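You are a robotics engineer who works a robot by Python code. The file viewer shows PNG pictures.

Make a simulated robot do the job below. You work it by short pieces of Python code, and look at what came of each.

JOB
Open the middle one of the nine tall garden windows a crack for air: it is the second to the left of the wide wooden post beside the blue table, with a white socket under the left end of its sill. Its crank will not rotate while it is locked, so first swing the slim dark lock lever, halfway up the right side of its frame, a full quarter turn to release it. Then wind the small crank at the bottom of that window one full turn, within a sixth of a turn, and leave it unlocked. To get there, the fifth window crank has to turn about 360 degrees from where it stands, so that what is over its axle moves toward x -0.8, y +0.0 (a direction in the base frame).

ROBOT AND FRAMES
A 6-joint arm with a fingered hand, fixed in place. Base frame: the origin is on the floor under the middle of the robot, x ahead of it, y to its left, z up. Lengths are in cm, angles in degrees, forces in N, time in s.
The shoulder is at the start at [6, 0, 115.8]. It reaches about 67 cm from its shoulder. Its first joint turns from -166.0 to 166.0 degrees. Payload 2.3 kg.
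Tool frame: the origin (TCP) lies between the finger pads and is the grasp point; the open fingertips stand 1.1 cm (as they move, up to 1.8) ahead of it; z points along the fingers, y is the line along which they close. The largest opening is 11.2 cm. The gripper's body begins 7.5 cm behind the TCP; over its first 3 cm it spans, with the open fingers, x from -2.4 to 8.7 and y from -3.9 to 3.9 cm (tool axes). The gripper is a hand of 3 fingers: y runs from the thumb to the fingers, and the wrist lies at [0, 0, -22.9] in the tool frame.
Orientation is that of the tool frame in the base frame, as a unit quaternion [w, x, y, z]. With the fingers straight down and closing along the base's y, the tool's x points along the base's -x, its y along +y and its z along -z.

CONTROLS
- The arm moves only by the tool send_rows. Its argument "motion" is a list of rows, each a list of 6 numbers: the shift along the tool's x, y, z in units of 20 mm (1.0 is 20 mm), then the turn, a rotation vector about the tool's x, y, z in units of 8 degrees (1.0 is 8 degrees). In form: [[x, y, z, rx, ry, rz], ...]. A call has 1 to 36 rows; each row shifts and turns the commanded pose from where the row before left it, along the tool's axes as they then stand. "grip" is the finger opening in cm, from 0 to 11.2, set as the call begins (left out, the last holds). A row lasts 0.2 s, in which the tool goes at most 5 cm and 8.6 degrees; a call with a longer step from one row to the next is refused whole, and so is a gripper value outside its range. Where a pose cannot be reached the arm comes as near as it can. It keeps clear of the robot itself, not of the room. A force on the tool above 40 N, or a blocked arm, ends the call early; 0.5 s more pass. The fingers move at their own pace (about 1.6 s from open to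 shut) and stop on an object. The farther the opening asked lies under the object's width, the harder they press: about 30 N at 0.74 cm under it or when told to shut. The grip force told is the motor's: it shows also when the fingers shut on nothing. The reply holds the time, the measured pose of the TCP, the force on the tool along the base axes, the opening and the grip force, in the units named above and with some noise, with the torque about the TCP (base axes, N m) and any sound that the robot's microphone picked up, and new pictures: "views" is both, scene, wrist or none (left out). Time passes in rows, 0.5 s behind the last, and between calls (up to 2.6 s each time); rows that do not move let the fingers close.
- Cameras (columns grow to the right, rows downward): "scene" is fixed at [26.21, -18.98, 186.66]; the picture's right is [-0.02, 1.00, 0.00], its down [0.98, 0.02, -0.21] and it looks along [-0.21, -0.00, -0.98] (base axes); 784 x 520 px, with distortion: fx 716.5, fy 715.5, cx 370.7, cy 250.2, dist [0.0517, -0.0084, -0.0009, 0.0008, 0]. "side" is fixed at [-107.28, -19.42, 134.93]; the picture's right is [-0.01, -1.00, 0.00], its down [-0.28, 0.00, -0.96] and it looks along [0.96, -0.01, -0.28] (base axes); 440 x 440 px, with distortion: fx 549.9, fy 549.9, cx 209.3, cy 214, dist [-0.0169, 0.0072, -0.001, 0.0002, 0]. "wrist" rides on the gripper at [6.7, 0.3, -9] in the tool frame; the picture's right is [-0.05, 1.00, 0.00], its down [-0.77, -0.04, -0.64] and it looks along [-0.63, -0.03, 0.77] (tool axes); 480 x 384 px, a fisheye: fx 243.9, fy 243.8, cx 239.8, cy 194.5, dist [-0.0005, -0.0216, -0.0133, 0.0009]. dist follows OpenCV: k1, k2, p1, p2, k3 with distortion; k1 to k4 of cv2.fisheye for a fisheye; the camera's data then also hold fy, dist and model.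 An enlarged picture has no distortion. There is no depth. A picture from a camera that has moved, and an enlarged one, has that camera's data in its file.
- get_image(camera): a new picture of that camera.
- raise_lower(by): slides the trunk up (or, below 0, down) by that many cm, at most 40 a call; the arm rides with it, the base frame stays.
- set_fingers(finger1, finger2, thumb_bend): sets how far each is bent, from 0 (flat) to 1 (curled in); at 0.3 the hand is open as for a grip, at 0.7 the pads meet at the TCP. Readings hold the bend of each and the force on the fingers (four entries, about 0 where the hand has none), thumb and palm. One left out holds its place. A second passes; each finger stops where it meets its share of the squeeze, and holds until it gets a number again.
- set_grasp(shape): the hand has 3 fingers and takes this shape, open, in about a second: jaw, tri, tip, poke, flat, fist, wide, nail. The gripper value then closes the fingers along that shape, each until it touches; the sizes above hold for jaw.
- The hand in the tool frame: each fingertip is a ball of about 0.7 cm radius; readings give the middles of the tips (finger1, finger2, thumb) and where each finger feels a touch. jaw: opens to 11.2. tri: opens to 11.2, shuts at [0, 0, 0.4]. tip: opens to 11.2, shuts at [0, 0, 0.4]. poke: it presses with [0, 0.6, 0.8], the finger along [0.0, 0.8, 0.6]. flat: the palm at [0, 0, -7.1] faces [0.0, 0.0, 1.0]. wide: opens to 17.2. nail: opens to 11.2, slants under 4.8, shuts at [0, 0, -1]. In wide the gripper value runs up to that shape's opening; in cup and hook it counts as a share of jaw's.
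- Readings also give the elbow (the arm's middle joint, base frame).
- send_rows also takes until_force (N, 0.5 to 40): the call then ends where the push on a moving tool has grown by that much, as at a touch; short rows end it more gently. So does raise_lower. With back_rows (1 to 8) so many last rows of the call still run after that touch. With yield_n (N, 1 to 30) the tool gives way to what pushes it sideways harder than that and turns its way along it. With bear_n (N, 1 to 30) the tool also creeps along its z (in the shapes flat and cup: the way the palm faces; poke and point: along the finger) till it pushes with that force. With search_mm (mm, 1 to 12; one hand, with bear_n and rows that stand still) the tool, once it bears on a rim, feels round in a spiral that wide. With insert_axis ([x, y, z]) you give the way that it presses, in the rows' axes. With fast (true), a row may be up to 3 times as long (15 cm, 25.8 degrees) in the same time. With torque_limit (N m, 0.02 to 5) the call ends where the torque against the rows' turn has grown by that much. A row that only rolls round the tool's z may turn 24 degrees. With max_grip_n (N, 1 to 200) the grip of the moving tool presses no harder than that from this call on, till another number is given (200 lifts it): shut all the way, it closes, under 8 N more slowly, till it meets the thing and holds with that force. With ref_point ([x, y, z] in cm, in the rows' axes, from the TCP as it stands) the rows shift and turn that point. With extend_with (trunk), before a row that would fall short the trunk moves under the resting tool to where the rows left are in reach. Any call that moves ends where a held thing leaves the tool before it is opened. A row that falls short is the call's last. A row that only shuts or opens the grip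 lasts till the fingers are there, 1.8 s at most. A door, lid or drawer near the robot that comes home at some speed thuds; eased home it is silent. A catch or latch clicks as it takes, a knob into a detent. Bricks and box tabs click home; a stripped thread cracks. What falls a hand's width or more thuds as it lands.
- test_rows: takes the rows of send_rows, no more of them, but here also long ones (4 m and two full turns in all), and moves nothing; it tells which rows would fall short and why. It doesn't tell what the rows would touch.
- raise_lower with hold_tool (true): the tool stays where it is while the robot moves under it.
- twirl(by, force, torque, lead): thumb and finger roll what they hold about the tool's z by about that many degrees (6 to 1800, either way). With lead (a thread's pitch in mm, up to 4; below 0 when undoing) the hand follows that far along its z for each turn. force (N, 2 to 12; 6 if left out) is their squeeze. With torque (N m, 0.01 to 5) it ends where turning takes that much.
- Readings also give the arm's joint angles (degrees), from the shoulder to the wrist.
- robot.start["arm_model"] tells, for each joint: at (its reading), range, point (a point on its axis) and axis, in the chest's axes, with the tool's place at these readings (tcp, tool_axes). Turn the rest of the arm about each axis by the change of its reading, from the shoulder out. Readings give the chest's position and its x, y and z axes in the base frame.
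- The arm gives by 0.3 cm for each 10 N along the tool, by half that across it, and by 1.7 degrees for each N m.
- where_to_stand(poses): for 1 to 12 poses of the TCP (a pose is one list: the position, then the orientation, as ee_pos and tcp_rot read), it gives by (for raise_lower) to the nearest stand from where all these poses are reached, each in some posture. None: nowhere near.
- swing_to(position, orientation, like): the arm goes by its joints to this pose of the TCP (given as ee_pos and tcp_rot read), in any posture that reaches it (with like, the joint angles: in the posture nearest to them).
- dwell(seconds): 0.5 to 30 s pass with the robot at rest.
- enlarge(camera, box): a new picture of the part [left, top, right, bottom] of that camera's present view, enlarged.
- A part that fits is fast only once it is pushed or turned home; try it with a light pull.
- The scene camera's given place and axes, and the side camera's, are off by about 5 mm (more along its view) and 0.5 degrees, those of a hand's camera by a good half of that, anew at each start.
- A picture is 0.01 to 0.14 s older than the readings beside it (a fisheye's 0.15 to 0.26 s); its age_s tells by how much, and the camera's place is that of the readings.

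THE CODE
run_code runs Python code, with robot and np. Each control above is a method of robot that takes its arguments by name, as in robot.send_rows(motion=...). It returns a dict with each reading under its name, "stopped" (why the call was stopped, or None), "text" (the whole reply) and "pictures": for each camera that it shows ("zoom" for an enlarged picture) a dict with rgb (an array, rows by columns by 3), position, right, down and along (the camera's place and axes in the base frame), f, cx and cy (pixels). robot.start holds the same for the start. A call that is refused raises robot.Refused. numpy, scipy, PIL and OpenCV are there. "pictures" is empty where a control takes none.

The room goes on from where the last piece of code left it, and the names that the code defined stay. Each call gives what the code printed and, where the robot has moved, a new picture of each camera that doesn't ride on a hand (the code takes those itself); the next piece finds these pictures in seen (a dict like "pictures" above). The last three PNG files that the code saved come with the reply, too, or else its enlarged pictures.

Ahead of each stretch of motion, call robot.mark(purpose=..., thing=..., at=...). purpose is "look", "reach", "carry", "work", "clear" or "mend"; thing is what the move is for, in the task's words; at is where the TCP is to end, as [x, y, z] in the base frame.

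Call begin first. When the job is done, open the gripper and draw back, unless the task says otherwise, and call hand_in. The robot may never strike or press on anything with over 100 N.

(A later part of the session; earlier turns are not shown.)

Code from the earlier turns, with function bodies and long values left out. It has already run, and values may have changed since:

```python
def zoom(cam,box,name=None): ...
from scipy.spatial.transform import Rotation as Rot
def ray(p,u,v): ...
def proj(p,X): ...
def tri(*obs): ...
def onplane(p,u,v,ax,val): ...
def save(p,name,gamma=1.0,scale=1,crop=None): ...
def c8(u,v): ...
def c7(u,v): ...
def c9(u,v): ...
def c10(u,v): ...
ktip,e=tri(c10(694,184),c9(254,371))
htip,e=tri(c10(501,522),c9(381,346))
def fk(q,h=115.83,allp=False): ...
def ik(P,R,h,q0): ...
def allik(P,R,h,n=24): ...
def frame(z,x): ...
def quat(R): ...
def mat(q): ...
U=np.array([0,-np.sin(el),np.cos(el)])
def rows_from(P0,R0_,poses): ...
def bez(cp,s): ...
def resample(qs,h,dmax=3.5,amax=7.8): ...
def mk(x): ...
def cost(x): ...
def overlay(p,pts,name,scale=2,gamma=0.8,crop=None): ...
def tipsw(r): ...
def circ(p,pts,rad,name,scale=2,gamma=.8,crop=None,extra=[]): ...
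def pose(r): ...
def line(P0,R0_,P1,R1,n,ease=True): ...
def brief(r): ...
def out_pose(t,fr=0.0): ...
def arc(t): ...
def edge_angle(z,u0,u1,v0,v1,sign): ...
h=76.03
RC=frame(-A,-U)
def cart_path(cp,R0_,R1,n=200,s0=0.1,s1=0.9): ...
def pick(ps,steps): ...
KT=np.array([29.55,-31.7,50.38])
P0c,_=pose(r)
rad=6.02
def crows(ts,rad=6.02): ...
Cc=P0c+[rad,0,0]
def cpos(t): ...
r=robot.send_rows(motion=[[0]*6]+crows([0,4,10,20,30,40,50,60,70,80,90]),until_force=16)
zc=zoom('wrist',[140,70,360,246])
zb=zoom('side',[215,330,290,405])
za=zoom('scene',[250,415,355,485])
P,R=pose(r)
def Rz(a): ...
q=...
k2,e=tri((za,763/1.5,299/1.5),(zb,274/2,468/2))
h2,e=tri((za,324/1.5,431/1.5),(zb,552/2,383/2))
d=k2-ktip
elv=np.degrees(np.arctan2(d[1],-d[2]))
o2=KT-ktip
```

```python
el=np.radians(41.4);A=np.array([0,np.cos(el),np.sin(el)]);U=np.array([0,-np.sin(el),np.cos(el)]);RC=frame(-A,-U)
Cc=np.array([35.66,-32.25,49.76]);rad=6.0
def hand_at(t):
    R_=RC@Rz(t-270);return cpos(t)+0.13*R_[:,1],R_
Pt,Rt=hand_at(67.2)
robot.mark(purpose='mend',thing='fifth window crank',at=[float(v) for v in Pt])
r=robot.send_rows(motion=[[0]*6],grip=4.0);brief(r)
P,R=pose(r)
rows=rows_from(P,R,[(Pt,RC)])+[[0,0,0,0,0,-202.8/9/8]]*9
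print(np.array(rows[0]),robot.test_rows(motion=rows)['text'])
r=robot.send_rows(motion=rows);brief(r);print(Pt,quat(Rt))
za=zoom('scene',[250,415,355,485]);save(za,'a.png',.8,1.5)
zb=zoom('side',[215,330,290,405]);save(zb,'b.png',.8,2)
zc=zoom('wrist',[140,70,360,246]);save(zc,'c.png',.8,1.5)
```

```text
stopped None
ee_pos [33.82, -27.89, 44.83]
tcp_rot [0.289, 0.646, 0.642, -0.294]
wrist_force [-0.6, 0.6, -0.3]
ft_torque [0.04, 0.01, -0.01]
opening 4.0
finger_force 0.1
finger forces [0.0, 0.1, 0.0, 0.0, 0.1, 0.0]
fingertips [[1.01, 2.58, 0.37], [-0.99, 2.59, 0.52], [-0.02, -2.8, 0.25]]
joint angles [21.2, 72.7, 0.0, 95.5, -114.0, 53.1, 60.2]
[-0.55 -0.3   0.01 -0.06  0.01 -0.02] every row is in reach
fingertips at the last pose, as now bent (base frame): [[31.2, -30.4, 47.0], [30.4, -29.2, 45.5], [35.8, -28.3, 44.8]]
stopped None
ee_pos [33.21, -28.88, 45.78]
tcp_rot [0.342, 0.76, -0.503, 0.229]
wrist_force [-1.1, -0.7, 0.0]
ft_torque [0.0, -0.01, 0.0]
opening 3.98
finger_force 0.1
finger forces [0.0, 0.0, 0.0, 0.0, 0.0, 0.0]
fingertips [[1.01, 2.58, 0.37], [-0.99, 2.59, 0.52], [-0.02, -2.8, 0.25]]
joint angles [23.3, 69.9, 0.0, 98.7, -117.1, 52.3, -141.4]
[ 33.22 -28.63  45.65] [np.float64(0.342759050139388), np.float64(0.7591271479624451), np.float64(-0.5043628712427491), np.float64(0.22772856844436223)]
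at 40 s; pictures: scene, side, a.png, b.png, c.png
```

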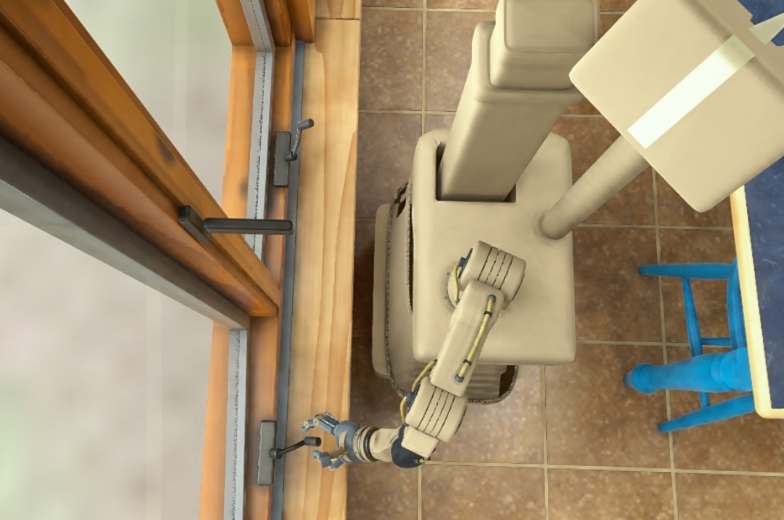

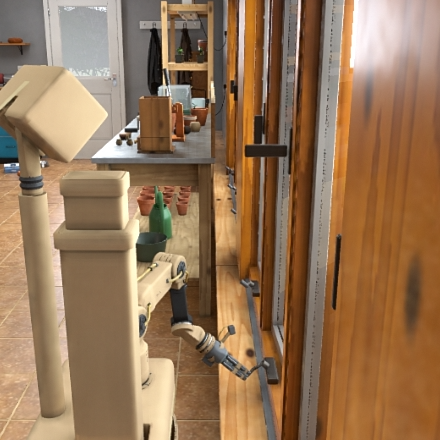

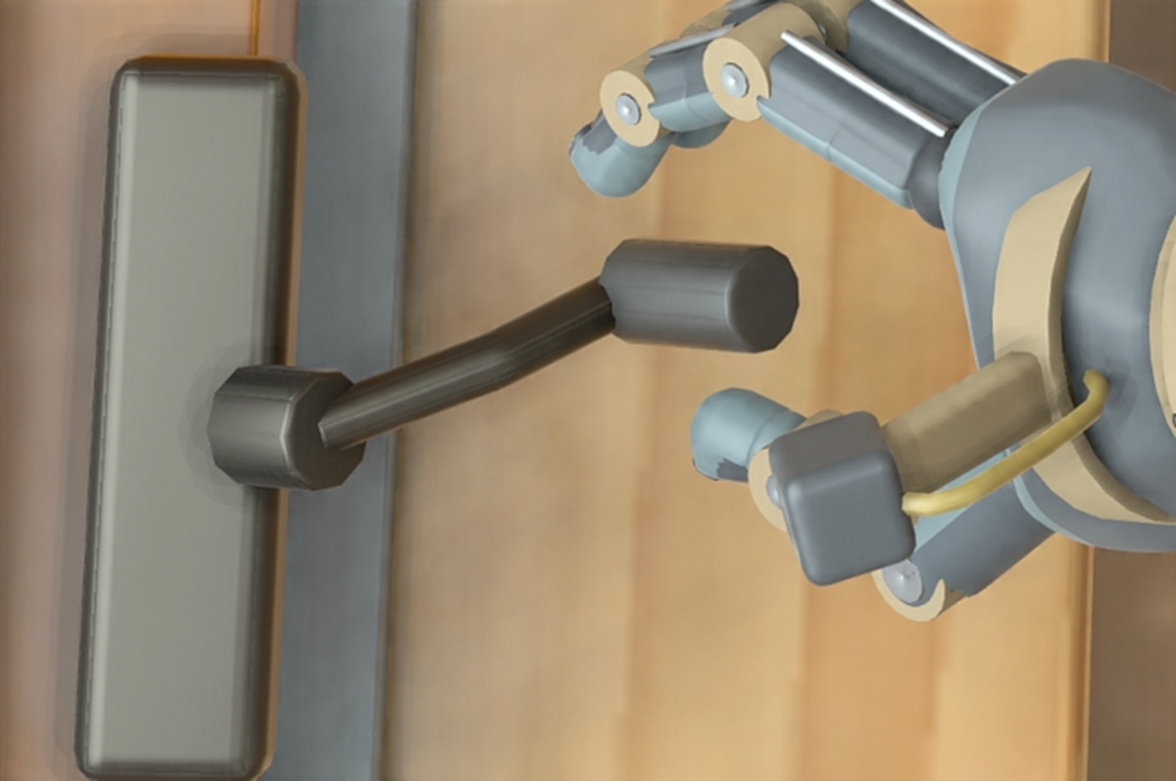

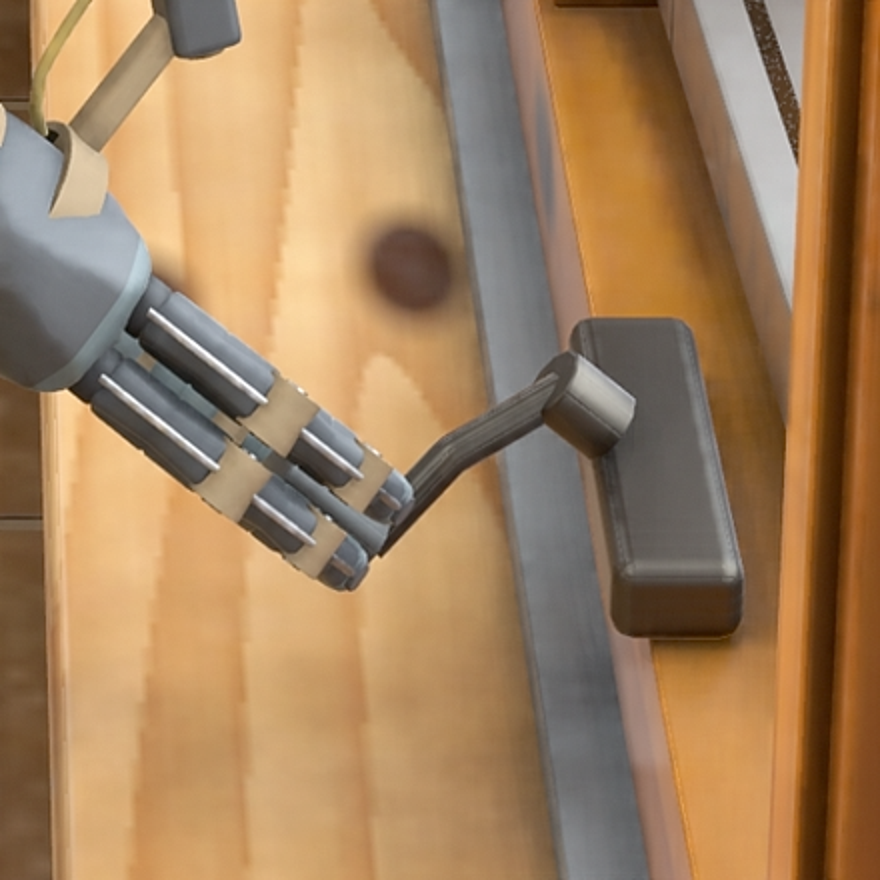

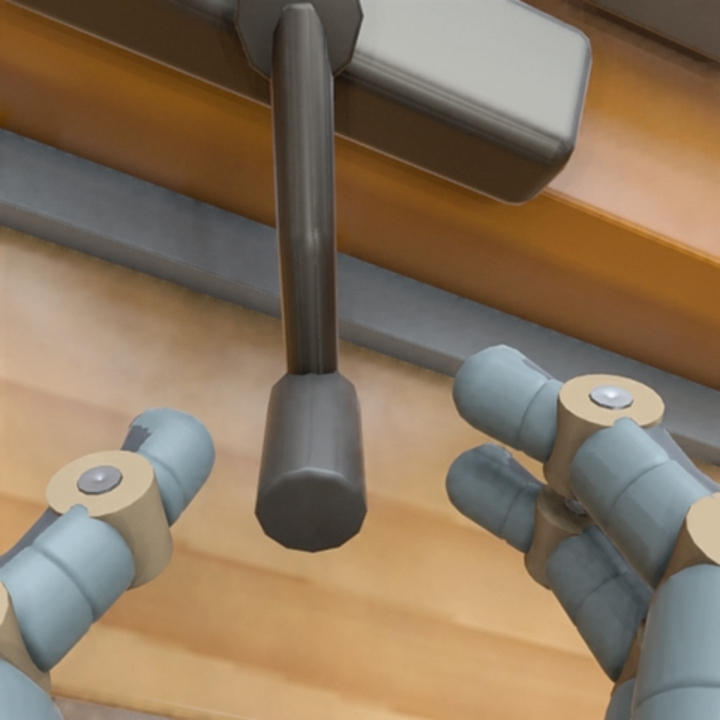

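```python
robot.mark(purpose='mend',thing='fifth window crank',at=[float(v) for v in pose(r)[0]+pose(r)[1]@np.array([-.3,-.3,0])])
r=robot.send_rows(motion=[[-0.15,-0.15,0,0,0,0]]+[[0]*6]*6,grip=0,max_grip_n=16);print(r['text'])
P,R=pose(r);print('F tool',R.T@np.array(r['wrist_force']))
zc=zoom('wrist',[140,70,360,246]);save(zc,'c.png',.8,1.5)
```

```text
clock: 41.5
ee_pos: [33.23, -28.57, 45.66]
tcp_rot: [0.341, 0.759, -0.505, 0.229]
wrist_force: [-0.9, -0.8, -0.5]
mean force: [0.04, -0.01, -0.02]
ft_torque: [0.0, -0.02, -0.03]
opening: 0.83
finger_force: 11.3
shape: jaw
bend: [0.68, 0.69, 0.63]
finger forces: [1.9, 0.9, 0.1, 0.1, 0.6, 0.0]
fingertips: [[0.97, 0.89, 0.47], [-1.03, 0.8, 0.49], [0.03, -1.81, 0.37]]
touch: [[0.66, 0.53, 0.53], [-0.58, 0.45, 0.46], [0.11, -1.12, 0.43]]
joint angles: [22.8, 70.5, 0.0, 98.3, -116.8, 52.5, -141.0]
elbow: [26.7, -8.77, 81.06]
joints allow a turn about the tool's z of: [310.0, -30.0]
trunk travel left (down, up): [-11.5, 47.5]
chest position: [-0.0, -0.02, 75.99]
chest axes: [[1.0, -0.0001, 0.0006], [0.0001, 1.0, -0.0006], [-0.0006, 0.0006, 1.0]]
F tool [-0.2   0.89  0.93]
at 41 s; pictures: scene, side, c.png
```

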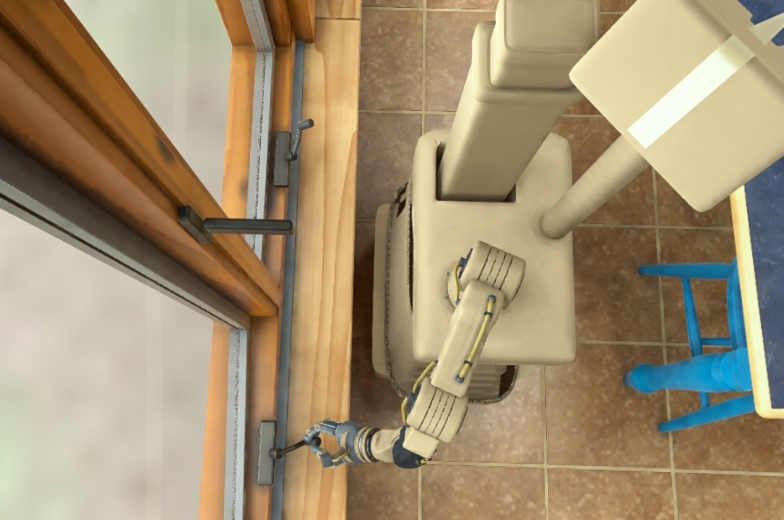

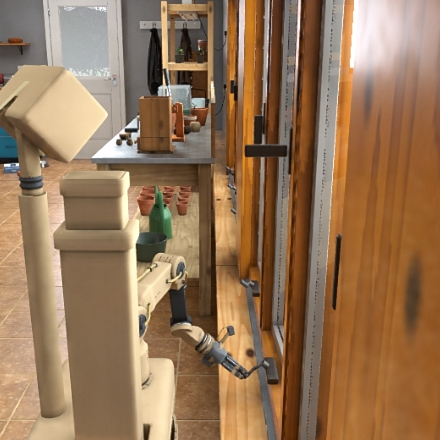

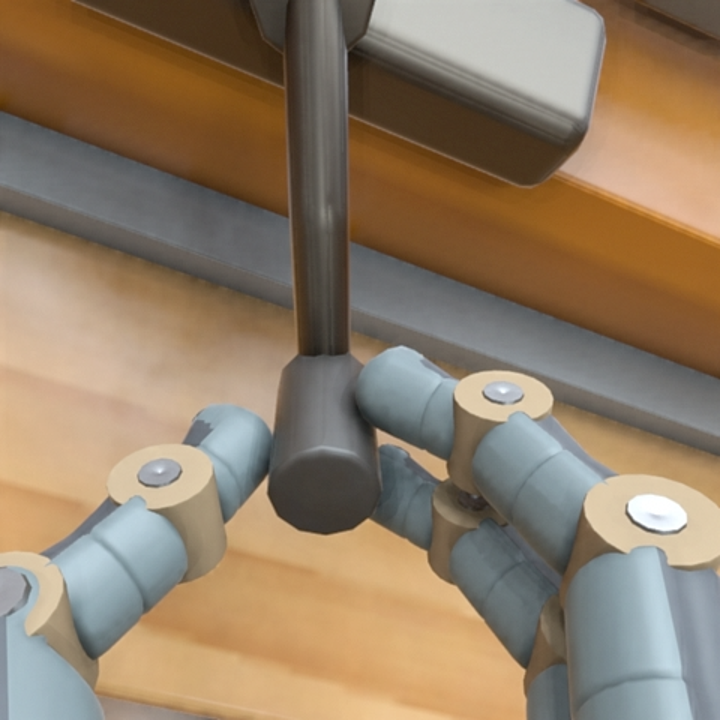

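```python
ref=R.T@(Cc-P);print('ref',ref,'axis',R[:,2],-A)
refp=[float(ref[0]),-0.22,0.0]
n=36;step=292.8/n
rows=[[0,0,0,0,0,step/8]]*n
robot.mark(purpose='work',thing='fifth window crank',at=[float(v) for v in cpos(360)])
r=robot.send_rows(motion=rows,ref_point=refp,until_force=18);print(r['text'])
P,R=pose(r);print('F tool',R.T@np.array(r['wrist_force']),'ref now',R.T@(Cc-P))
v=P+R@np.array([0,-.3,0])-Cc;print('t',np.degrees(np.arctan2(-v@U,-v[0]))%360)
za=zoom('scene',[225,400,330,500]);save(za,'a.png',.8,1.5)
zc=zoom('wrist',[140,70,360,246]);save(zc,'c.png',.8,1.5)
```

```text
ref [ 6.02 -0.12  0.05] axis [ 0.   -0.75 -0.66] [-0.   -0.75 -0.66]
clock: 54.1
ee_pos: [29.62, -32.47, 49.95]
tcp_rot: [0.414, 0.91, -0.002, -0.001]
wrist_force: [-3.7, -2.1, 1.5]
ft_torque: [-0.05, 0.02, 0.01]
opening: 0.84
finger_force: 16.1
shape: jaw
bend: [0.69, 0.7, 0.64]
finger forces: [12.2, 12.4, 0.0, 0.0, 13.6, 0.0]
fingertips: [[1.04, 0.87, 0.38], [-1.0, 0.55, 0.45], [-0.01, -1.36, 0.27]]
touch: [[0.71, 0.65, 0.4], [-0.57, 0.38, 0.52], [0.08, -1.04, 0.35]]
joint angles: [32.6, 59.6, 0.0, 109.4, -126.5, 51.0, 153.3]
elbow: [23.83, -11.52, 85.13]
joints allow a turn about the tool's z of: [20.0, -320.0]
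trunk travel left (down, up): [-11.5, 47.5]
chest position: [-0.02, -0.05, 75.99]
chest axes: [[1.0, 0.0001, 0.0008], [-0.0001, 1.0, -0.0002], [-0.0008, 0.0002, 1.0]]
F tool [-3.69  2.52  0.61] ref now [ 6.04 -0.3  -0.06]
t 0.1136989048291787
at 54 s; pictures: scene, side, a.png, c.png
```

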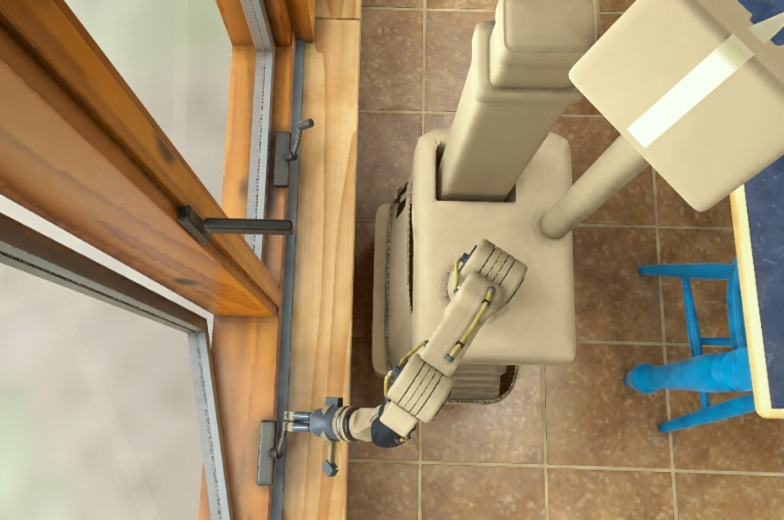

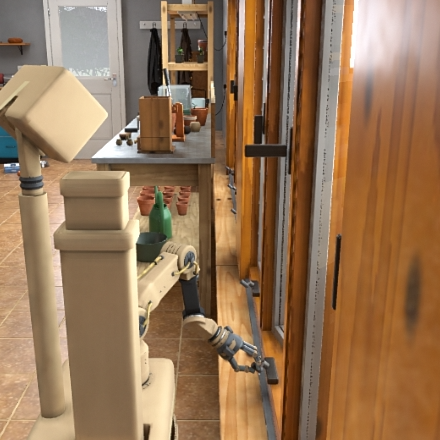

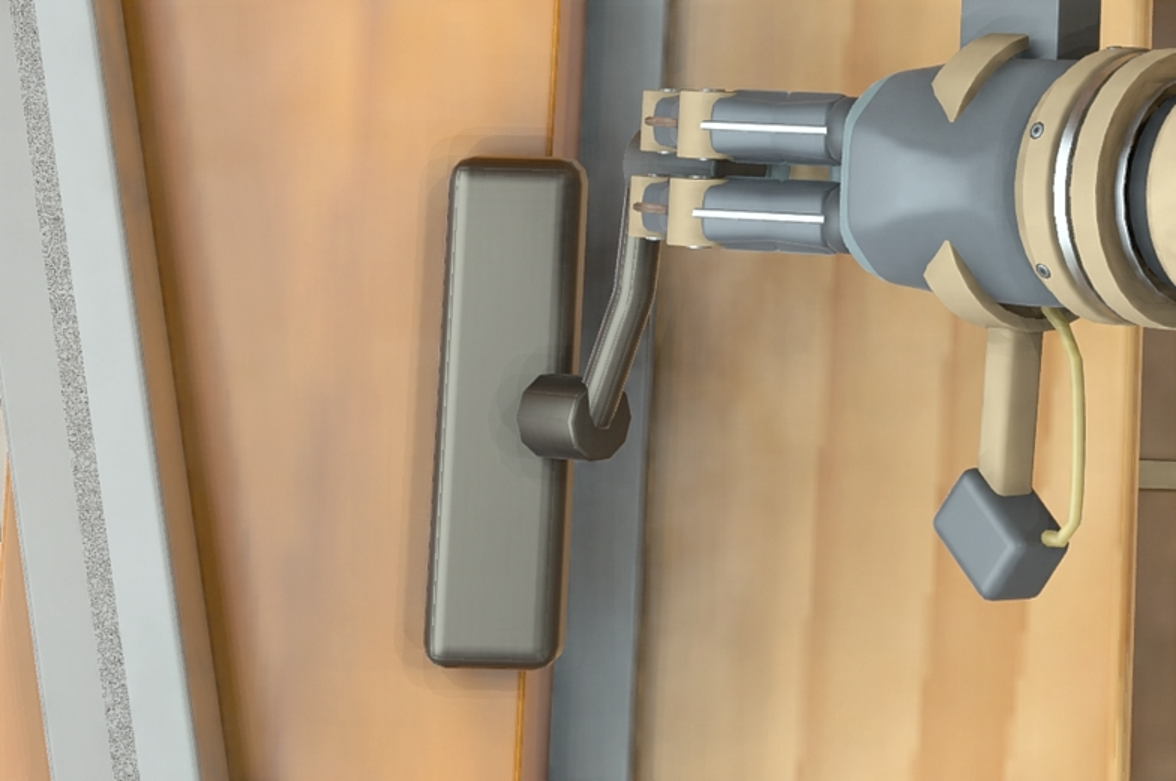

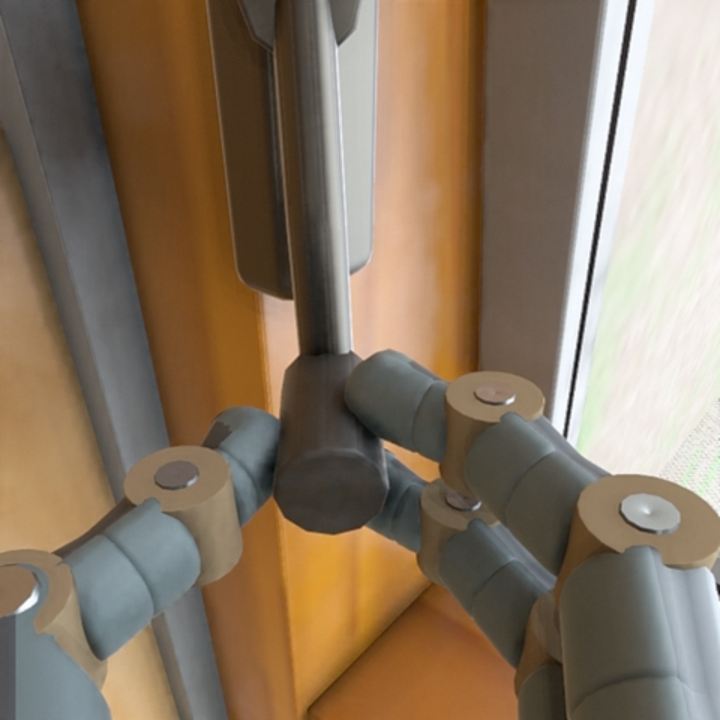

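```python
end=P+9*A+np.array([1.0,0,2.0])
robot.mark(purpose='clear',thing='fifth window crank',at=[float(v) for v in end])
ps=[(P+1.0*A,R),(P+3*A,R),(P+5.5*A+[.2,0,.4],R),(P+7.8*A+[.7,0,1.4],R),(end,R)]
rows=rows_from(P,R,ps);print(robot.test_rows(motion=rows)['text'])
r=robot.send_rows(motion=[[0]*6],grip=4.5)
r=robot.send_rows(motion=rows,grip=8.0);brief(r)
za=zoom('scene',[225,400,330,500]);save(za,'a.png',.7,2,(150,20,650,500))
zb=zoom('side',[232,335,302,405]);save(zb,'b.png',.7,2)
zb2=zoom('side',[235,120,310,195]);save(zb2,'c.png',.7,2)
print('lever angle',edge_angle(zb2,75,290,203,230,1))
```

```text
every row is in reach
fingertips at the last pose, as now bent (base frame): [[31.8, -26.5, 58.2], [29.8, -26.4, 57.9], [30.8, -24.9, 56.5]]
stopped None
ee_pos [30.74, -25.61, 57.77]
tcp_rot [0.41, 0.912, 0.001, 0.002]
wrist_force [0.9, -0.3, 0.1]
ft_torque [-0.01, -0.01, -0.02]
opening 7.99
finger_force 0.1
finger forces [0.0, 0.1, 0.1, 0.0, 0.0, 0.1]
fingertips [[0.9, 4.61, 0.49], [-0.95, 4.75, 0.51], [0.02, -4.69, 0.41]]
joint angles [19.0, 38.6, 0.0, 122.9, -105.9, 52.3, 141.4]
lever angle 89.48488467461046
at 57 s; pictures: scene, side, a.png, b.png, c.png
```

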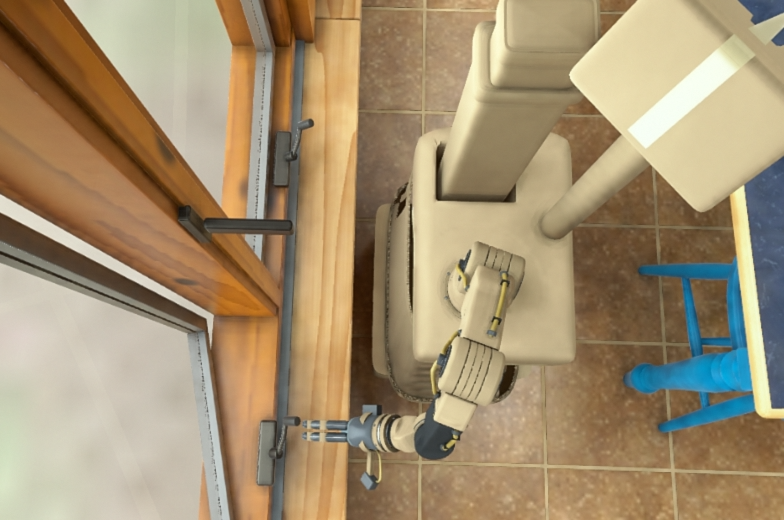

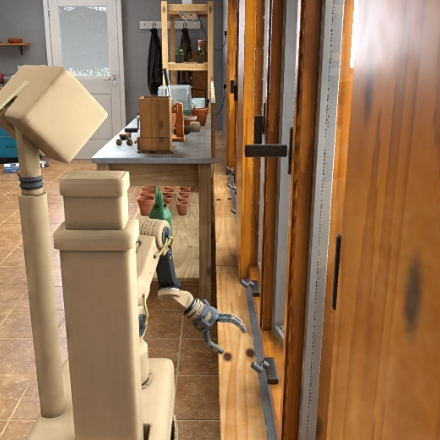

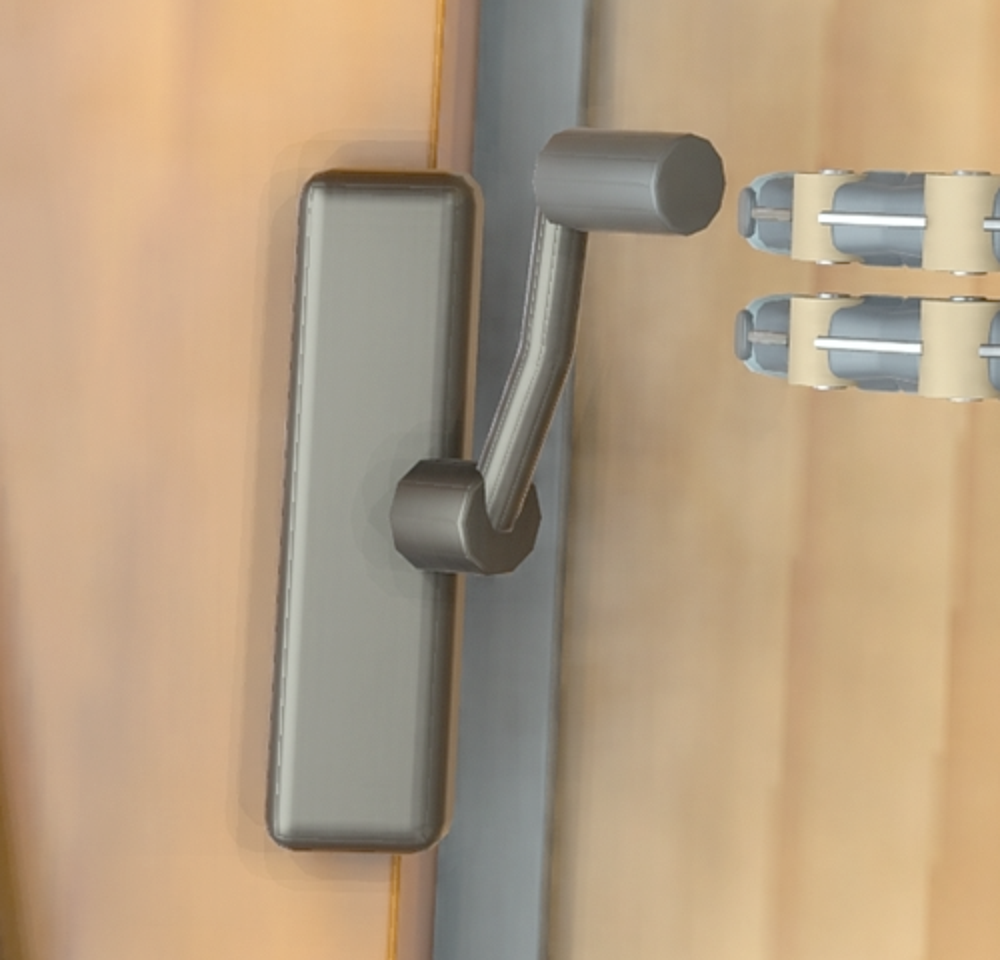

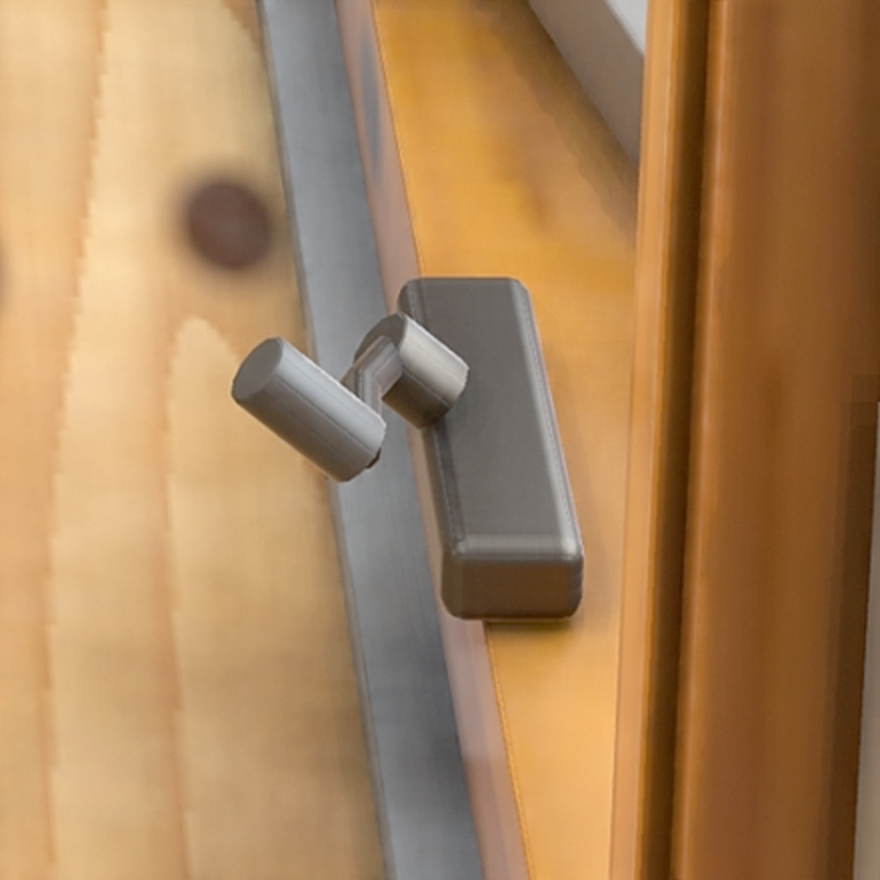

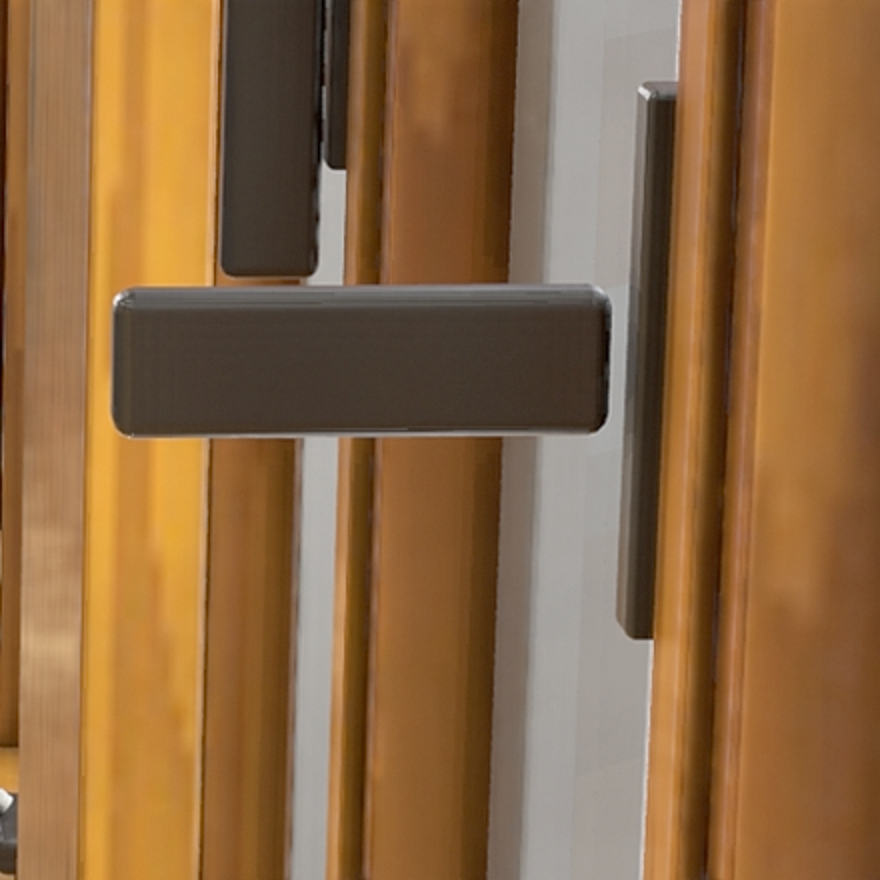

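Request:
hand_in()

```text
Handed in.
```

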